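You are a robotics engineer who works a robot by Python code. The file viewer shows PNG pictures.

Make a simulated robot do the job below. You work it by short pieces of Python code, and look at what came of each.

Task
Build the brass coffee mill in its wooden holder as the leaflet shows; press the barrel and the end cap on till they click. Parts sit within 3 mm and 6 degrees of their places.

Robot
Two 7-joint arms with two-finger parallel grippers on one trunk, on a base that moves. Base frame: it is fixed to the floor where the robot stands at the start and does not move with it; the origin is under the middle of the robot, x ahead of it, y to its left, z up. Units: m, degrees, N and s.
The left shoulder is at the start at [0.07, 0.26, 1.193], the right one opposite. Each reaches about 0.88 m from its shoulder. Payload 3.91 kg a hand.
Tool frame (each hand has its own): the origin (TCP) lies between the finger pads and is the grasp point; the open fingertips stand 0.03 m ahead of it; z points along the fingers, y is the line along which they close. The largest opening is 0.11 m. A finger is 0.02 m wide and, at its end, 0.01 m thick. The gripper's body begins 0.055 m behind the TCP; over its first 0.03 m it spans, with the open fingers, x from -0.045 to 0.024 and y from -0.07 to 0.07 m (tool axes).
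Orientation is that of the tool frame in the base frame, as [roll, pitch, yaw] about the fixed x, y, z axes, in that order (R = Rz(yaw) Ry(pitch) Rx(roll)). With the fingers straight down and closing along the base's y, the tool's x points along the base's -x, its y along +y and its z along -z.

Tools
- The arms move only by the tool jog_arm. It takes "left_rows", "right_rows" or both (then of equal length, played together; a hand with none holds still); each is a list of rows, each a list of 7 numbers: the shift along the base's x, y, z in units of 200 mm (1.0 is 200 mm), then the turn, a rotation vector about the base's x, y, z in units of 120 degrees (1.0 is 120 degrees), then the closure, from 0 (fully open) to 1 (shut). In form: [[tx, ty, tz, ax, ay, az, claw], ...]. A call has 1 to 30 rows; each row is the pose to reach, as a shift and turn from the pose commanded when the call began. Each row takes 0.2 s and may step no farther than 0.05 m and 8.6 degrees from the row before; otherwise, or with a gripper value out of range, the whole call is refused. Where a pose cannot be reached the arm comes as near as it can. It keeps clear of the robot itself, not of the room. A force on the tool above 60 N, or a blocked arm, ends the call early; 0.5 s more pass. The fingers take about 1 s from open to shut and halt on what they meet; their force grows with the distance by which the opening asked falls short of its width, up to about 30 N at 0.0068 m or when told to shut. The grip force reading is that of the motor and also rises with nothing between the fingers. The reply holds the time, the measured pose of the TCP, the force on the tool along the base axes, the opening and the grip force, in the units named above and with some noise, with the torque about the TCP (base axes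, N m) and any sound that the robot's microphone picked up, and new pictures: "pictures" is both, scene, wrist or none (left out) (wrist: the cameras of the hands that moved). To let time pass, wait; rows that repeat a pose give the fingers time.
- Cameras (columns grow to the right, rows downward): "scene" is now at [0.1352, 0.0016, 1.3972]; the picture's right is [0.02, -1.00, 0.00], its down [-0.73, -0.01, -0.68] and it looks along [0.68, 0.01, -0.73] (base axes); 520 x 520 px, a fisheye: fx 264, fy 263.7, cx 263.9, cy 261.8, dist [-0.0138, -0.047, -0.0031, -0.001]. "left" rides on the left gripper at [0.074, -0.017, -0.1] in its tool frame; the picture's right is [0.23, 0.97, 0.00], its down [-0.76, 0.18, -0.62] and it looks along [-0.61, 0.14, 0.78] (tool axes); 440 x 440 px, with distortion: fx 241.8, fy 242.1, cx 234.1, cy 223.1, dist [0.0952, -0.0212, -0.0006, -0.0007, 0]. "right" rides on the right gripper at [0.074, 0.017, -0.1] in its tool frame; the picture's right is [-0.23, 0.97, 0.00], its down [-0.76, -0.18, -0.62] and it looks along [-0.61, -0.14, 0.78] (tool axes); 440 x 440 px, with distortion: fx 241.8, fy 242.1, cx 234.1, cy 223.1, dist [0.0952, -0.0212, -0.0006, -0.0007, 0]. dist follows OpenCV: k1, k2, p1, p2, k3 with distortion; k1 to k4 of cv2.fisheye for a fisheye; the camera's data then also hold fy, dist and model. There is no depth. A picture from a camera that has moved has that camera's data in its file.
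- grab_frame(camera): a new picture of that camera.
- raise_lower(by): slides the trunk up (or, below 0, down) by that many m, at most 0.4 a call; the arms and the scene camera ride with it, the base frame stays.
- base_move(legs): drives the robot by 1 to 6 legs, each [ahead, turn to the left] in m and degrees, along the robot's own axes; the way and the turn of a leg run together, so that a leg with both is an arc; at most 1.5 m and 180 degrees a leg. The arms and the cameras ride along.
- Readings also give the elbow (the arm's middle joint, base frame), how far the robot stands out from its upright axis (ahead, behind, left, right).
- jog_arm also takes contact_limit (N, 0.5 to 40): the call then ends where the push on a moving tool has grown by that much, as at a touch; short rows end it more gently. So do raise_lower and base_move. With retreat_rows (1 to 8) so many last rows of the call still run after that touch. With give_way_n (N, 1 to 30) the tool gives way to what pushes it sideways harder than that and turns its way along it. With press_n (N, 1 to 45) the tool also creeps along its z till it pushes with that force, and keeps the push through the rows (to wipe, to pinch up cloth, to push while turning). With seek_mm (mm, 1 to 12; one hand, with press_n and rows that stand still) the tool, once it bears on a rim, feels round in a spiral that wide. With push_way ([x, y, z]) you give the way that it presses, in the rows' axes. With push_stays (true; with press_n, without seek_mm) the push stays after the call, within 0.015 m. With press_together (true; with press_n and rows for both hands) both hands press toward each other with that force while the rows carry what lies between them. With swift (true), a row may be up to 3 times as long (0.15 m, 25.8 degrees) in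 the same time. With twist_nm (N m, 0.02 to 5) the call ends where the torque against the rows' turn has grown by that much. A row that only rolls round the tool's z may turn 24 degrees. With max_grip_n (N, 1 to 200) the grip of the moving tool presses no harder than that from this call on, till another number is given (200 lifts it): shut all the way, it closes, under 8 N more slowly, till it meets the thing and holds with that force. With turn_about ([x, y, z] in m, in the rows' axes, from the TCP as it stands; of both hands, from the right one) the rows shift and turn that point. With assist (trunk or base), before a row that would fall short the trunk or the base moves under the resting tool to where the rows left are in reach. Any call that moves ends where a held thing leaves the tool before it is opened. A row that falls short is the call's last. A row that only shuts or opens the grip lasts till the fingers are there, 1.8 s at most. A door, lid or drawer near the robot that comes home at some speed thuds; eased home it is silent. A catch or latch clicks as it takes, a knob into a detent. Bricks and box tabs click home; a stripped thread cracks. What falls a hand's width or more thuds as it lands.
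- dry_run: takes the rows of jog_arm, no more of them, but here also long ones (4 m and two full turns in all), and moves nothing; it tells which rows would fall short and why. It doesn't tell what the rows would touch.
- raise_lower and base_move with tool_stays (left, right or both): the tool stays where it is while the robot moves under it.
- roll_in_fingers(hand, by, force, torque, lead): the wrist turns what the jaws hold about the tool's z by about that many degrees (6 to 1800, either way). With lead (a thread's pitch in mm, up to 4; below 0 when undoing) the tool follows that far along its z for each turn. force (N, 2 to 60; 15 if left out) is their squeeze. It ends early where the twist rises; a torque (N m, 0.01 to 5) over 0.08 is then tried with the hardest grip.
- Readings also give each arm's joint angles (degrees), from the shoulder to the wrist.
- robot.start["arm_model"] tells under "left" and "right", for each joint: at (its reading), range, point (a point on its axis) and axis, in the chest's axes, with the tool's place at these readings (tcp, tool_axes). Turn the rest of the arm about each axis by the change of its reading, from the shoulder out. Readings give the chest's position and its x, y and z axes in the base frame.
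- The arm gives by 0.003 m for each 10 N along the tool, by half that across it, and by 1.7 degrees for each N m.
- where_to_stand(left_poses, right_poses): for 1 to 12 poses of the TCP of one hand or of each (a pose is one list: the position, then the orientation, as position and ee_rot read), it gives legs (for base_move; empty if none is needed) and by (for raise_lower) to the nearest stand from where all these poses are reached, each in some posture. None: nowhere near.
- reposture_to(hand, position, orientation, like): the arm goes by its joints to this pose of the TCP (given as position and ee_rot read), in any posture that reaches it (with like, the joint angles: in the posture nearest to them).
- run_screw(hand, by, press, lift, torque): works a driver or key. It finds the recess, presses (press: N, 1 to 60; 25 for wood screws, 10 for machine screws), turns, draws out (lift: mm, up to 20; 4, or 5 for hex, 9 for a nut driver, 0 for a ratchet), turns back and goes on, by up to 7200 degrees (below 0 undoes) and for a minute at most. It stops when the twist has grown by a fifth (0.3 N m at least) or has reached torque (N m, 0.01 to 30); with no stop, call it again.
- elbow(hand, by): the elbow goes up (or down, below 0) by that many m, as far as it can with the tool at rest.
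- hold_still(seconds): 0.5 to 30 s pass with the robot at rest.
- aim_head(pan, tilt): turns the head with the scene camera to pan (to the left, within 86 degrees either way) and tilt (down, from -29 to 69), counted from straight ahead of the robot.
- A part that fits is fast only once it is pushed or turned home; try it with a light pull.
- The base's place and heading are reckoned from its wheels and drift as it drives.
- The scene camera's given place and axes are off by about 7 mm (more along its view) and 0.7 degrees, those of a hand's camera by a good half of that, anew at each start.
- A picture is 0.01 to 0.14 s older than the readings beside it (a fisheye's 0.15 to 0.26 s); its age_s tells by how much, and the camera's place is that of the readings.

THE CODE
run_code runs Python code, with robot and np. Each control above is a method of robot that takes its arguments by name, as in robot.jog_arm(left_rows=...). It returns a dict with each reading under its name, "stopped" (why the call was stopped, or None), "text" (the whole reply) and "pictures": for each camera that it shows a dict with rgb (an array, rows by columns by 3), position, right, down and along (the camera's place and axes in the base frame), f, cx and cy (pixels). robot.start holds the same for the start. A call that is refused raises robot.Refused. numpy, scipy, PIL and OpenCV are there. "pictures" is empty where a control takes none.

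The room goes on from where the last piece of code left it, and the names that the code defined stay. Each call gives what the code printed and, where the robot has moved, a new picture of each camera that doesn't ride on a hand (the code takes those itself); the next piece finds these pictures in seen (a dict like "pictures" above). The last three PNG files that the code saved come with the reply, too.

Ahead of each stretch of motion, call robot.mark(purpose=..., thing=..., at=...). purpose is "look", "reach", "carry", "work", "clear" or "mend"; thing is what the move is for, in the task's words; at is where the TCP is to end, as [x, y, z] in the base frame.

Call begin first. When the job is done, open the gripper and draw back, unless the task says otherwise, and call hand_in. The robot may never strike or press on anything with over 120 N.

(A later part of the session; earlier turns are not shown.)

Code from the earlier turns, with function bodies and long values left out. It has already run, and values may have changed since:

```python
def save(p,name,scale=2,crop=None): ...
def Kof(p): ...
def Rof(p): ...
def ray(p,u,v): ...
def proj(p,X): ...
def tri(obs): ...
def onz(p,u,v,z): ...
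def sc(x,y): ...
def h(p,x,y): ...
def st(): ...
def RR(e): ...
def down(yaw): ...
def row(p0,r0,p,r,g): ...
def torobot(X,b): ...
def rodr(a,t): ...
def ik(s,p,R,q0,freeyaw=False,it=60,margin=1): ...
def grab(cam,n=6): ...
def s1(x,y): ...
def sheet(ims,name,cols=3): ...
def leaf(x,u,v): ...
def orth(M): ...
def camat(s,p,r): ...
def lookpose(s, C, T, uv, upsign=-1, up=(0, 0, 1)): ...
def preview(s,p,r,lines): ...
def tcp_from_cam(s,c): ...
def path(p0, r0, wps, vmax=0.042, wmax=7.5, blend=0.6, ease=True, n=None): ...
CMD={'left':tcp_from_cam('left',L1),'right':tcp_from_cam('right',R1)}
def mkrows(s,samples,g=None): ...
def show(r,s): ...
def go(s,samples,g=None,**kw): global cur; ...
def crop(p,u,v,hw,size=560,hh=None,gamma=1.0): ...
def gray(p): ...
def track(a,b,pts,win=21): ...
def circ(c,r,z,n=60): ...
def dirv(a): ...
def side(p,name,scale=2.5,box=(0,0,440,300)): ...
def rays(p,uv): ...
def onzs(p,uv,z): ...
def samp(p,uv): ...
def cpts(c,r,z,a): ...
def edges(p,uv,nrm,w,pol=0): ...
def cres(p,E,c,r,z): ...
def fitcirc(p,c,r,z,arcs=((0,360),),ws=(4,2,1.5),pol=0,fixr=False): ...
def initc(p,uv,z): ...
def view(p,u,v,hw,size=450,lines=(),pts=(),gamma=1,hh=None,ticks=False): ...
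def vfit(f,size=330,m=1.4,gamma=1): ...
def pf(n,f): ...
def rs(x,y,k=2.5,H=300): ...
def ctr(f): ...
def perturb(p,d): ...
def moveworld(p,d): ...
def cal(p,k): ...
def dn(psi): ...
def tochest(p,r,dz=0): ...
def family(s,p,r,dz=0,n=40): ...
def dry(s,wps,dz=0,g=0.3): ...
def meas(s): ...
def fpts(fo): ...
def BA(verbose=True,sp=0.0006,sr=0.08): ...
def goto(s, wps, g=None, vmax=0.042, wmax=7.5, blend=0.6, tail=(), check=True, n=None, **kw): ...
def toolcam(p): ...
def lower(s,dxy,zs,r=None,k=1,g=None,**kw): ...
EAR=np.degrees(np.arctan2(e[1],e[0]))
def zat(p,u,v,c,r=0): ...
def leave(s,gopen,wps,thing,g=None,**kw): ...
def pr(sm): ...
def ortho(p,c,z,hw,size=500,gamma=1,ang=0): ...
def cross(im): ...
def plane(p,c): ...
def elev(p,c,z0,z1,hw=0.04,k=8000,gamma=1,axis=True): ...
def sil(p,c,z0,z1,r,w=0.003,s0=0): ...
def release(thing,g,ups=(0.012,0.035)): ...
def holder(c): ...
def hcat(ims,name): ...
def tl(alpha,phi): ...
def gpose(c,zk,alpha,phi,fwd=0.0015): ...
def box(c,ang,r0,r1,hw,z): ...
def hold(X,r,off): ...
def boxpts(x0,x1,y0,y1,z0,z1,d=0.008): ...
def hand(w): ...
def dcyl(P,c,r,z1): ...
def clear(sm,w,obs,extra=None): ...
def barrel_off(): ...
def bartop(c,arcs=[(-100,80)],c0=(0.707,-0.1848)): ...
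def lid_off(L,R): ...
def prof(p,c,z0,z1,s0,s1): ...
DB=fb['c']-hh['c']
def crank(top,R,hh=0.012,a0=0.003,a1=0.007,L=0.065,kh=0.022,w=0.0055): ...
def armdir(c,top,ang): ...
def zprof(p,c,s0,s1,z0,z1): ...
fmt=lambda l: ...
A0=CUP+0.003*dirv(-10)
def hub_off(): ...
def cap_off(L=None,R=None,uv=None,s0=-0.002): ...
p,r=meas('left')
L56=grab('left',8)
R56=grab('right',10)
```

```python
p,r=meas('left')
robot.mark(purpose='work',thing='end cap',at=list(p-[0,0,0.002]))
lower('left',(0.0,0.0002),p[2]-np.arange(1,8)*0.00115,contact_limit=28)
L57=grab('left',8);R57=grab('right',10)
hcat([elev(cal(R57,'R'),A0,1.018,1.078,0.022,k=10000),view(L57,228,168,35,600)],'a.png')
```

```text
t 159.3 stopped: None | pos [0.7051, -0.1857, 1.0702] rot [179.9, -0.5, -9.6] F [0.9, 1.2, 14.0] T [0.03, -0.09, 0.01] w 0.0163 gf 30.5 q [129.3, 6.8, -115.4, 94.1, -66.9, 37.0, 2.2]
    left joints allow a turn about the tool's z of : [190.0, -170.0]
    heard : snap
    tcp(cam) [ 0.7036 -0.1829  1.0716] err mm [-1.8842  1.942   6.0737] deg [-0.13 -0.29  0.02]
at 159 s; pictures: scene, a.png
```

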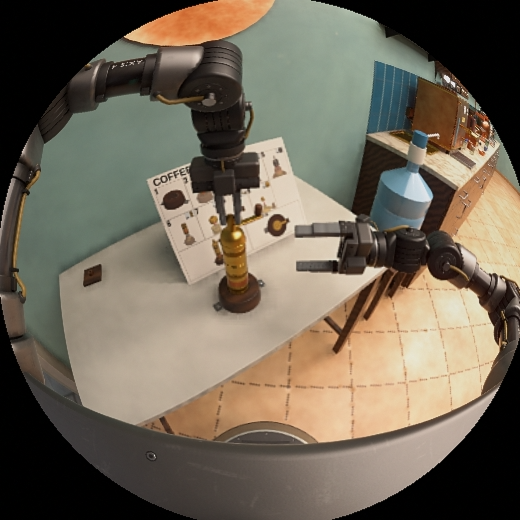

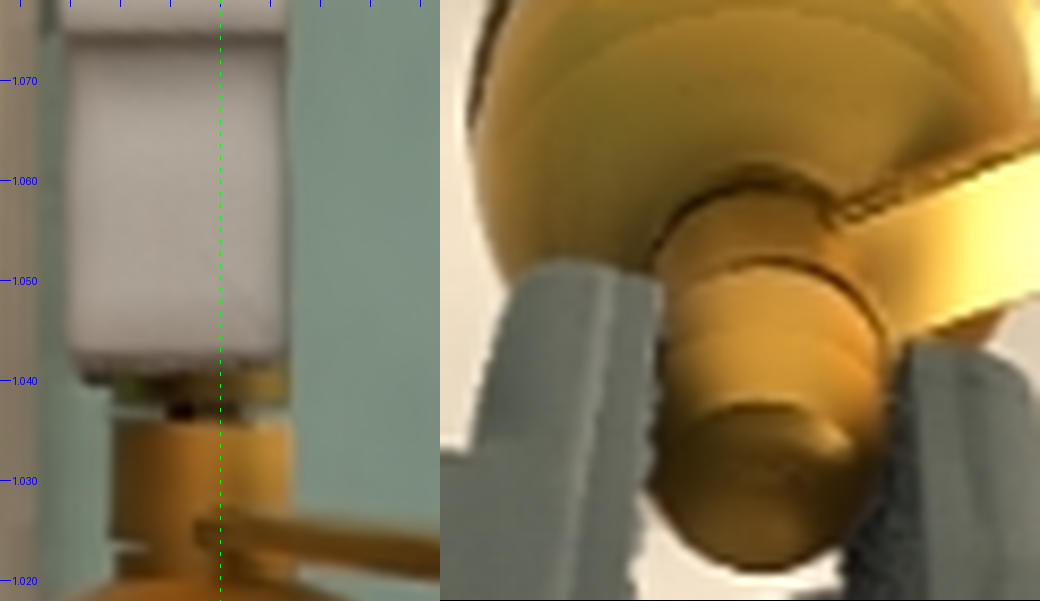

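```python
p,r=meas('left')
robot.mark(purpose='work',thing='end cap',at=list(p+[0,0,0.002]))
lower('left',(0,0),p[2]+np.array([0.003,0.006,0.0075,0.009,0.009,0.009]))
L58=grab('left',8);R58=grab('right',10)
hcat([elev(cal(R,'R'),A0,1.015,1.055,0.018,k=13000,axis=False) for R in (R56,R57,R58)],'a.png')
```

```text
t 160.5 stopped: None | pos [0.706, -0.1849, 1.0722] rot [180.0, -0.1, -9.8] F [0.5, 0.0, -2.7] T [-0.07, -0.02, -0.01] w 0.0163 gf 29.9 q [129.4, 6.8, -115.4, 93.9, -67.1, 37.5, 1.9]
    left_mean force : [0.06, -0.04, -2.07]
    right_mean force : [0.14, -0.35, 0.18]
    left joints allow a turn about the tool's z of : [190.0, -170.0]
    tcp(cam) [ 0.7057 -0.1845  1.072 ] err mm [ 2.1304 -1.5383 -8.5987] deg [ 0.03  0.38 -0.01]
at 161 s; pictures: scene, a.png
```

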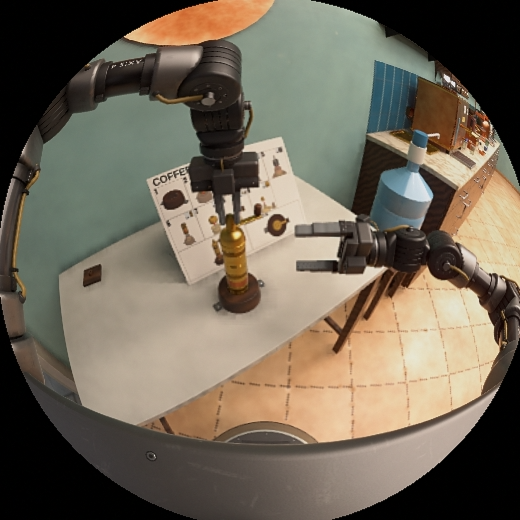

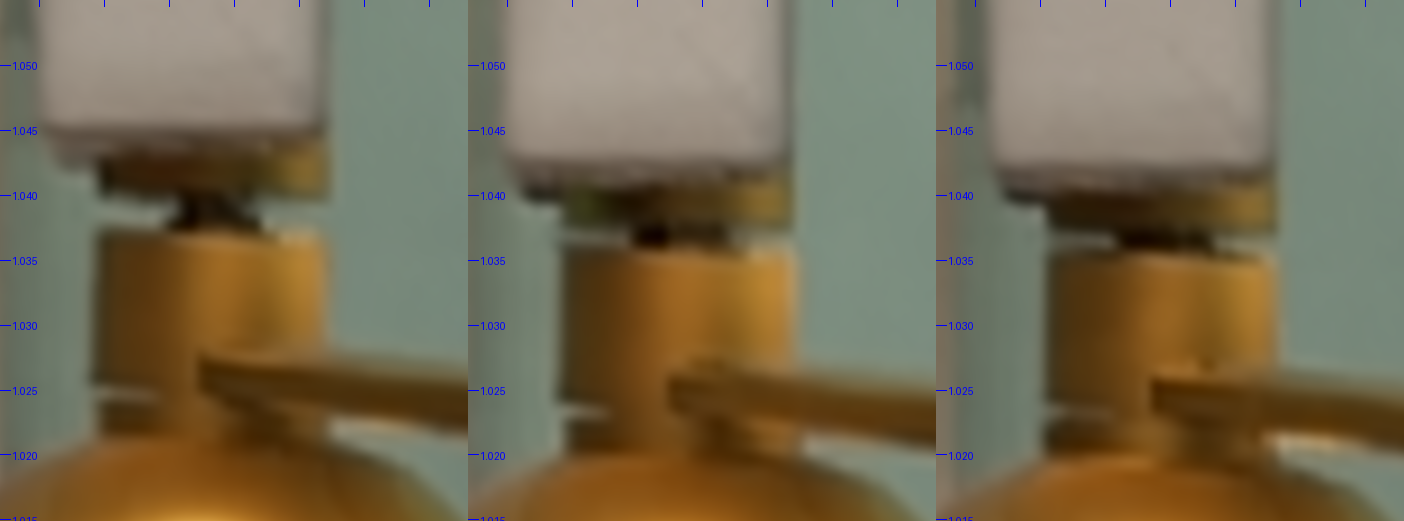

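```python
release('end cap',0.62,ups=(0.012,0.04,0.06))
L59=grab('left',12);R59=grab('right',12); c=cal(L59,'L'); cr=cal(R59,'R')
print('axis by height',[(z0,sil(cr,A0,z0,z1,r,0.003,-0.001)) for z0,z1,r in((.861,.865,.025),(.869,.883,.025),(.92,.935,.025),(.945,.962,.025),(.997,1.003,.025),(1.03,1.035,.009),(1.04,1.047,.0087))])
hh=holder(c)
side(R59,'r.png',3,(100,0,440,200))
hcat([view(c,250,125,95,600),cross(ortho(c,hh['c']+DB,1.026,0.085,600,ang=EAR))],'a.png')
```

```text
t 162.2 stopped: None | pos [0.7048, -0.1828, 1.1322] rot [179.9, -0.1, -9.8] F [-1.0, -0.2, 0.0] T [0.0, 0.02, -0.01] w 0.0412 gf 0.0 q [135.4, 5.3, -115.8, 88.0, -71.2, 45.7, -4.2]
    left joints allow a turn about the tool's z of : [190.0, -180.0]
    tcp(cam) [ 0.7059 -0.1824  1.1329] err mm [0.2221 2.0343 0.9105] deg [-0.1  -0.07 -0.09]
axis by height [(0.861, array([-1.1 , 25.35])), (0.869, array([-0.77, 25.08])), (0.92, array([-0.72, 24.88])), (0.945, array([-0.4, 25.1])), (0.997, array([-0.77, 25.08])), (1.03, array([-0.32,  8.82])), (1.04, array([-0.22,  8.82]))]
holder [ 0.7075 -0.1832  0.838 ] r 0.0502 med 0.11 inl 47/49
at 162 s; pictures: scene, r.png, a.png
```

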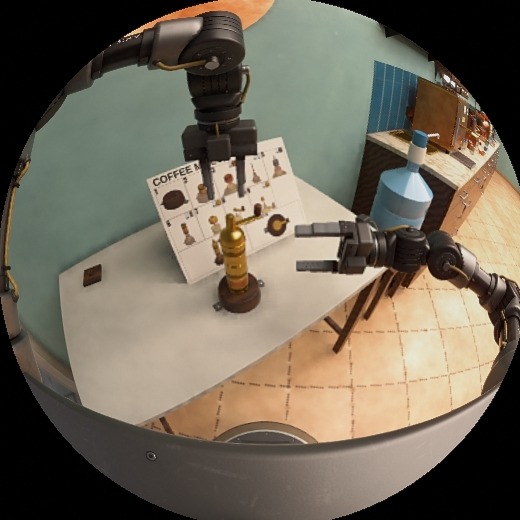

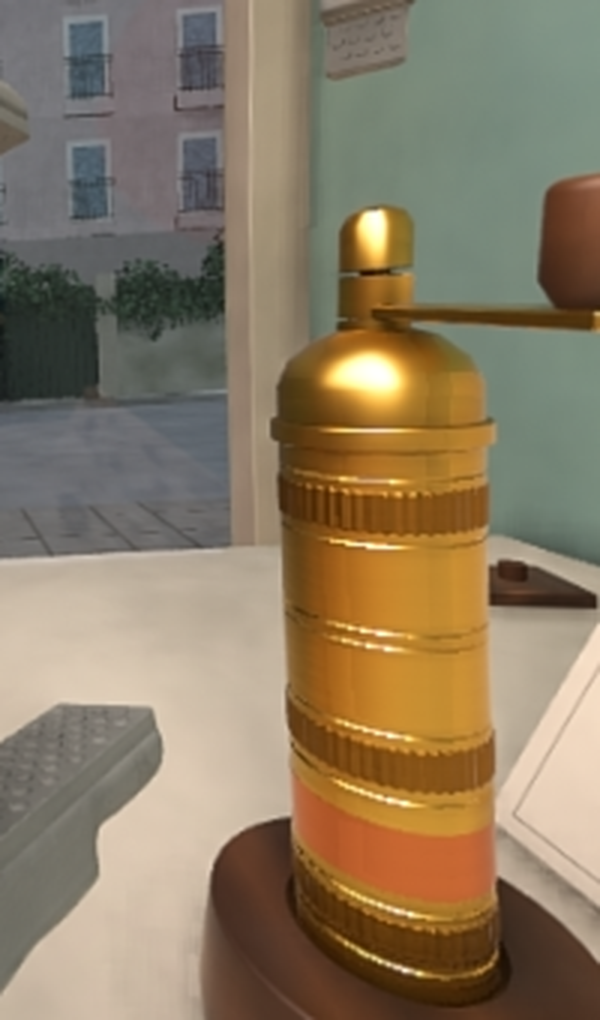

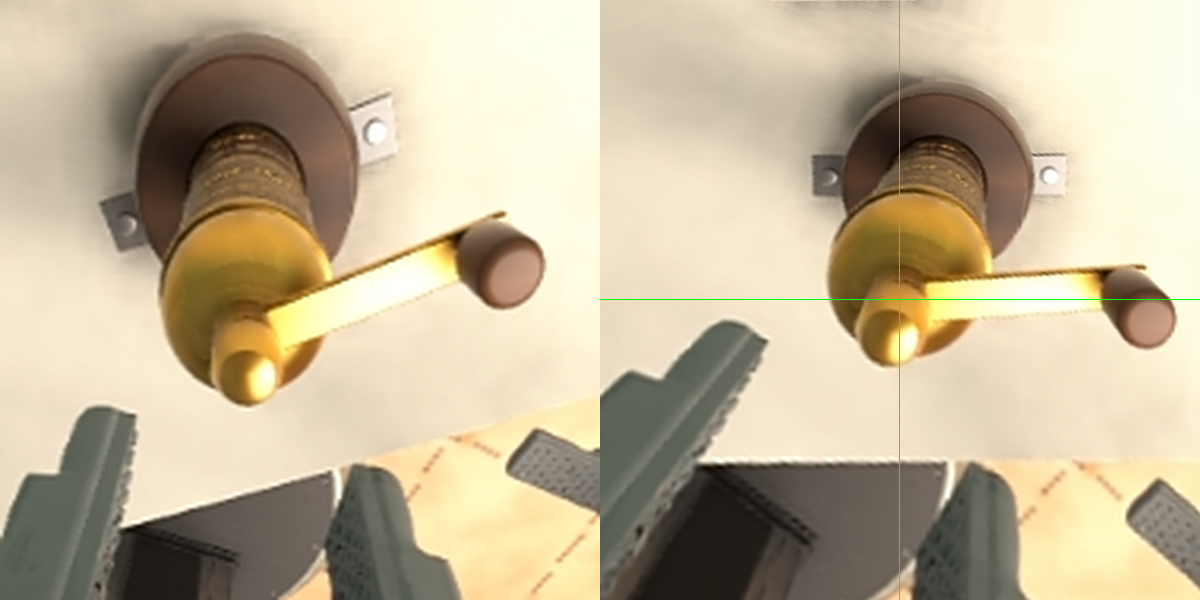

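```python
for s in CMD: CMD[s]=meas(s)
pl,rl=CMD['left'];pr_,rr_=CMD['right']
sl=path(pl,rl,[([0.68,0.02,1.14],rl)],n=7); sr=path(pr_,rr_,[(pr_+[-0.04,-0.07,0.02],rr_)],n=7)
rows=dict(left_rows=mkrows('left',sl,0.0),right_rows=mkrows('right',sr,0.0))
txt=robot.dry_run(**rows)['text']; print(txt); assert txt.startswith('every')
robot.mark(purpose='clear',thing='coffee mill',at=[0.68,0.02,1.14])
cur=robot.jog_arm(**rows); show(cur,'left'); show(cur,'right')
R60=grab('right',6); side(R60,'r.png',2.5)
```

```text
every row is in reach
t 164.1 stopped: None | pos [0.6803, 0.0164, 1.1401] rot [180.0, -0.2, -9.8] F [0.1, -0.6, 0.2] T [0.0, 0.01, -0.02] w 0.1098 gf 0.2 q [148.2, 32.9, -122.8, 116.3, -71.9, 43.0, -7.9]
    left joints allow a turn about the tool's z of : [160.0, -180.0]
    right joints allow a turn about the tool's z of : [200.0, -140.0]
t 164.1 stopped: None | pos [0.5839, -0.3901, 1.0307] rot [-95.7, -13.2, -17.3] F [0.0, 0.4, -0.8] T [0.02, -0.01, 0.0] w 0.1098 gf 0.2 q [58.3, 63.0, -63.3, 121.8, -19.3, 28.5, -31.2]
    left joints allow a turn about the tool's z of : [160.0, -180.0]
    right joints allow a turn about the tool's z of : [200.0, -140.0]
at 164 s; pictures: scene, r.png
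```

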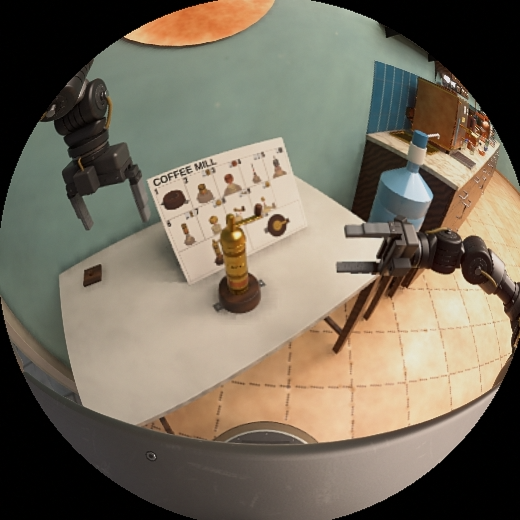

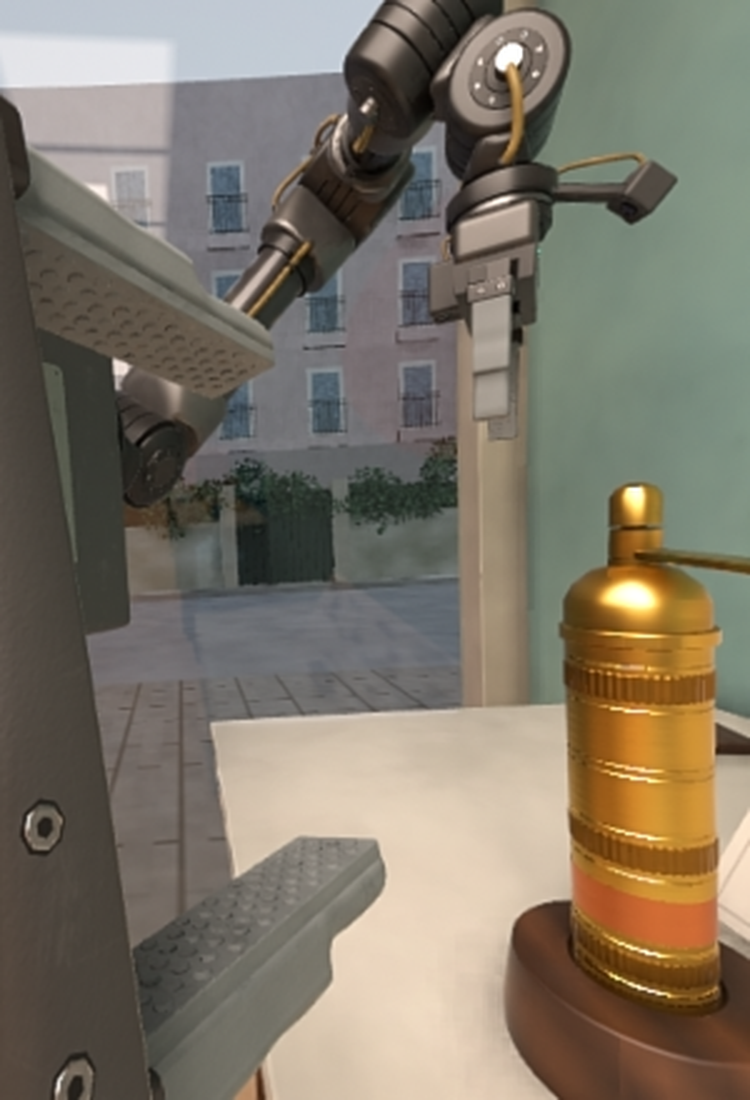

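Request:
hand_in()

```text
Handed in.
```

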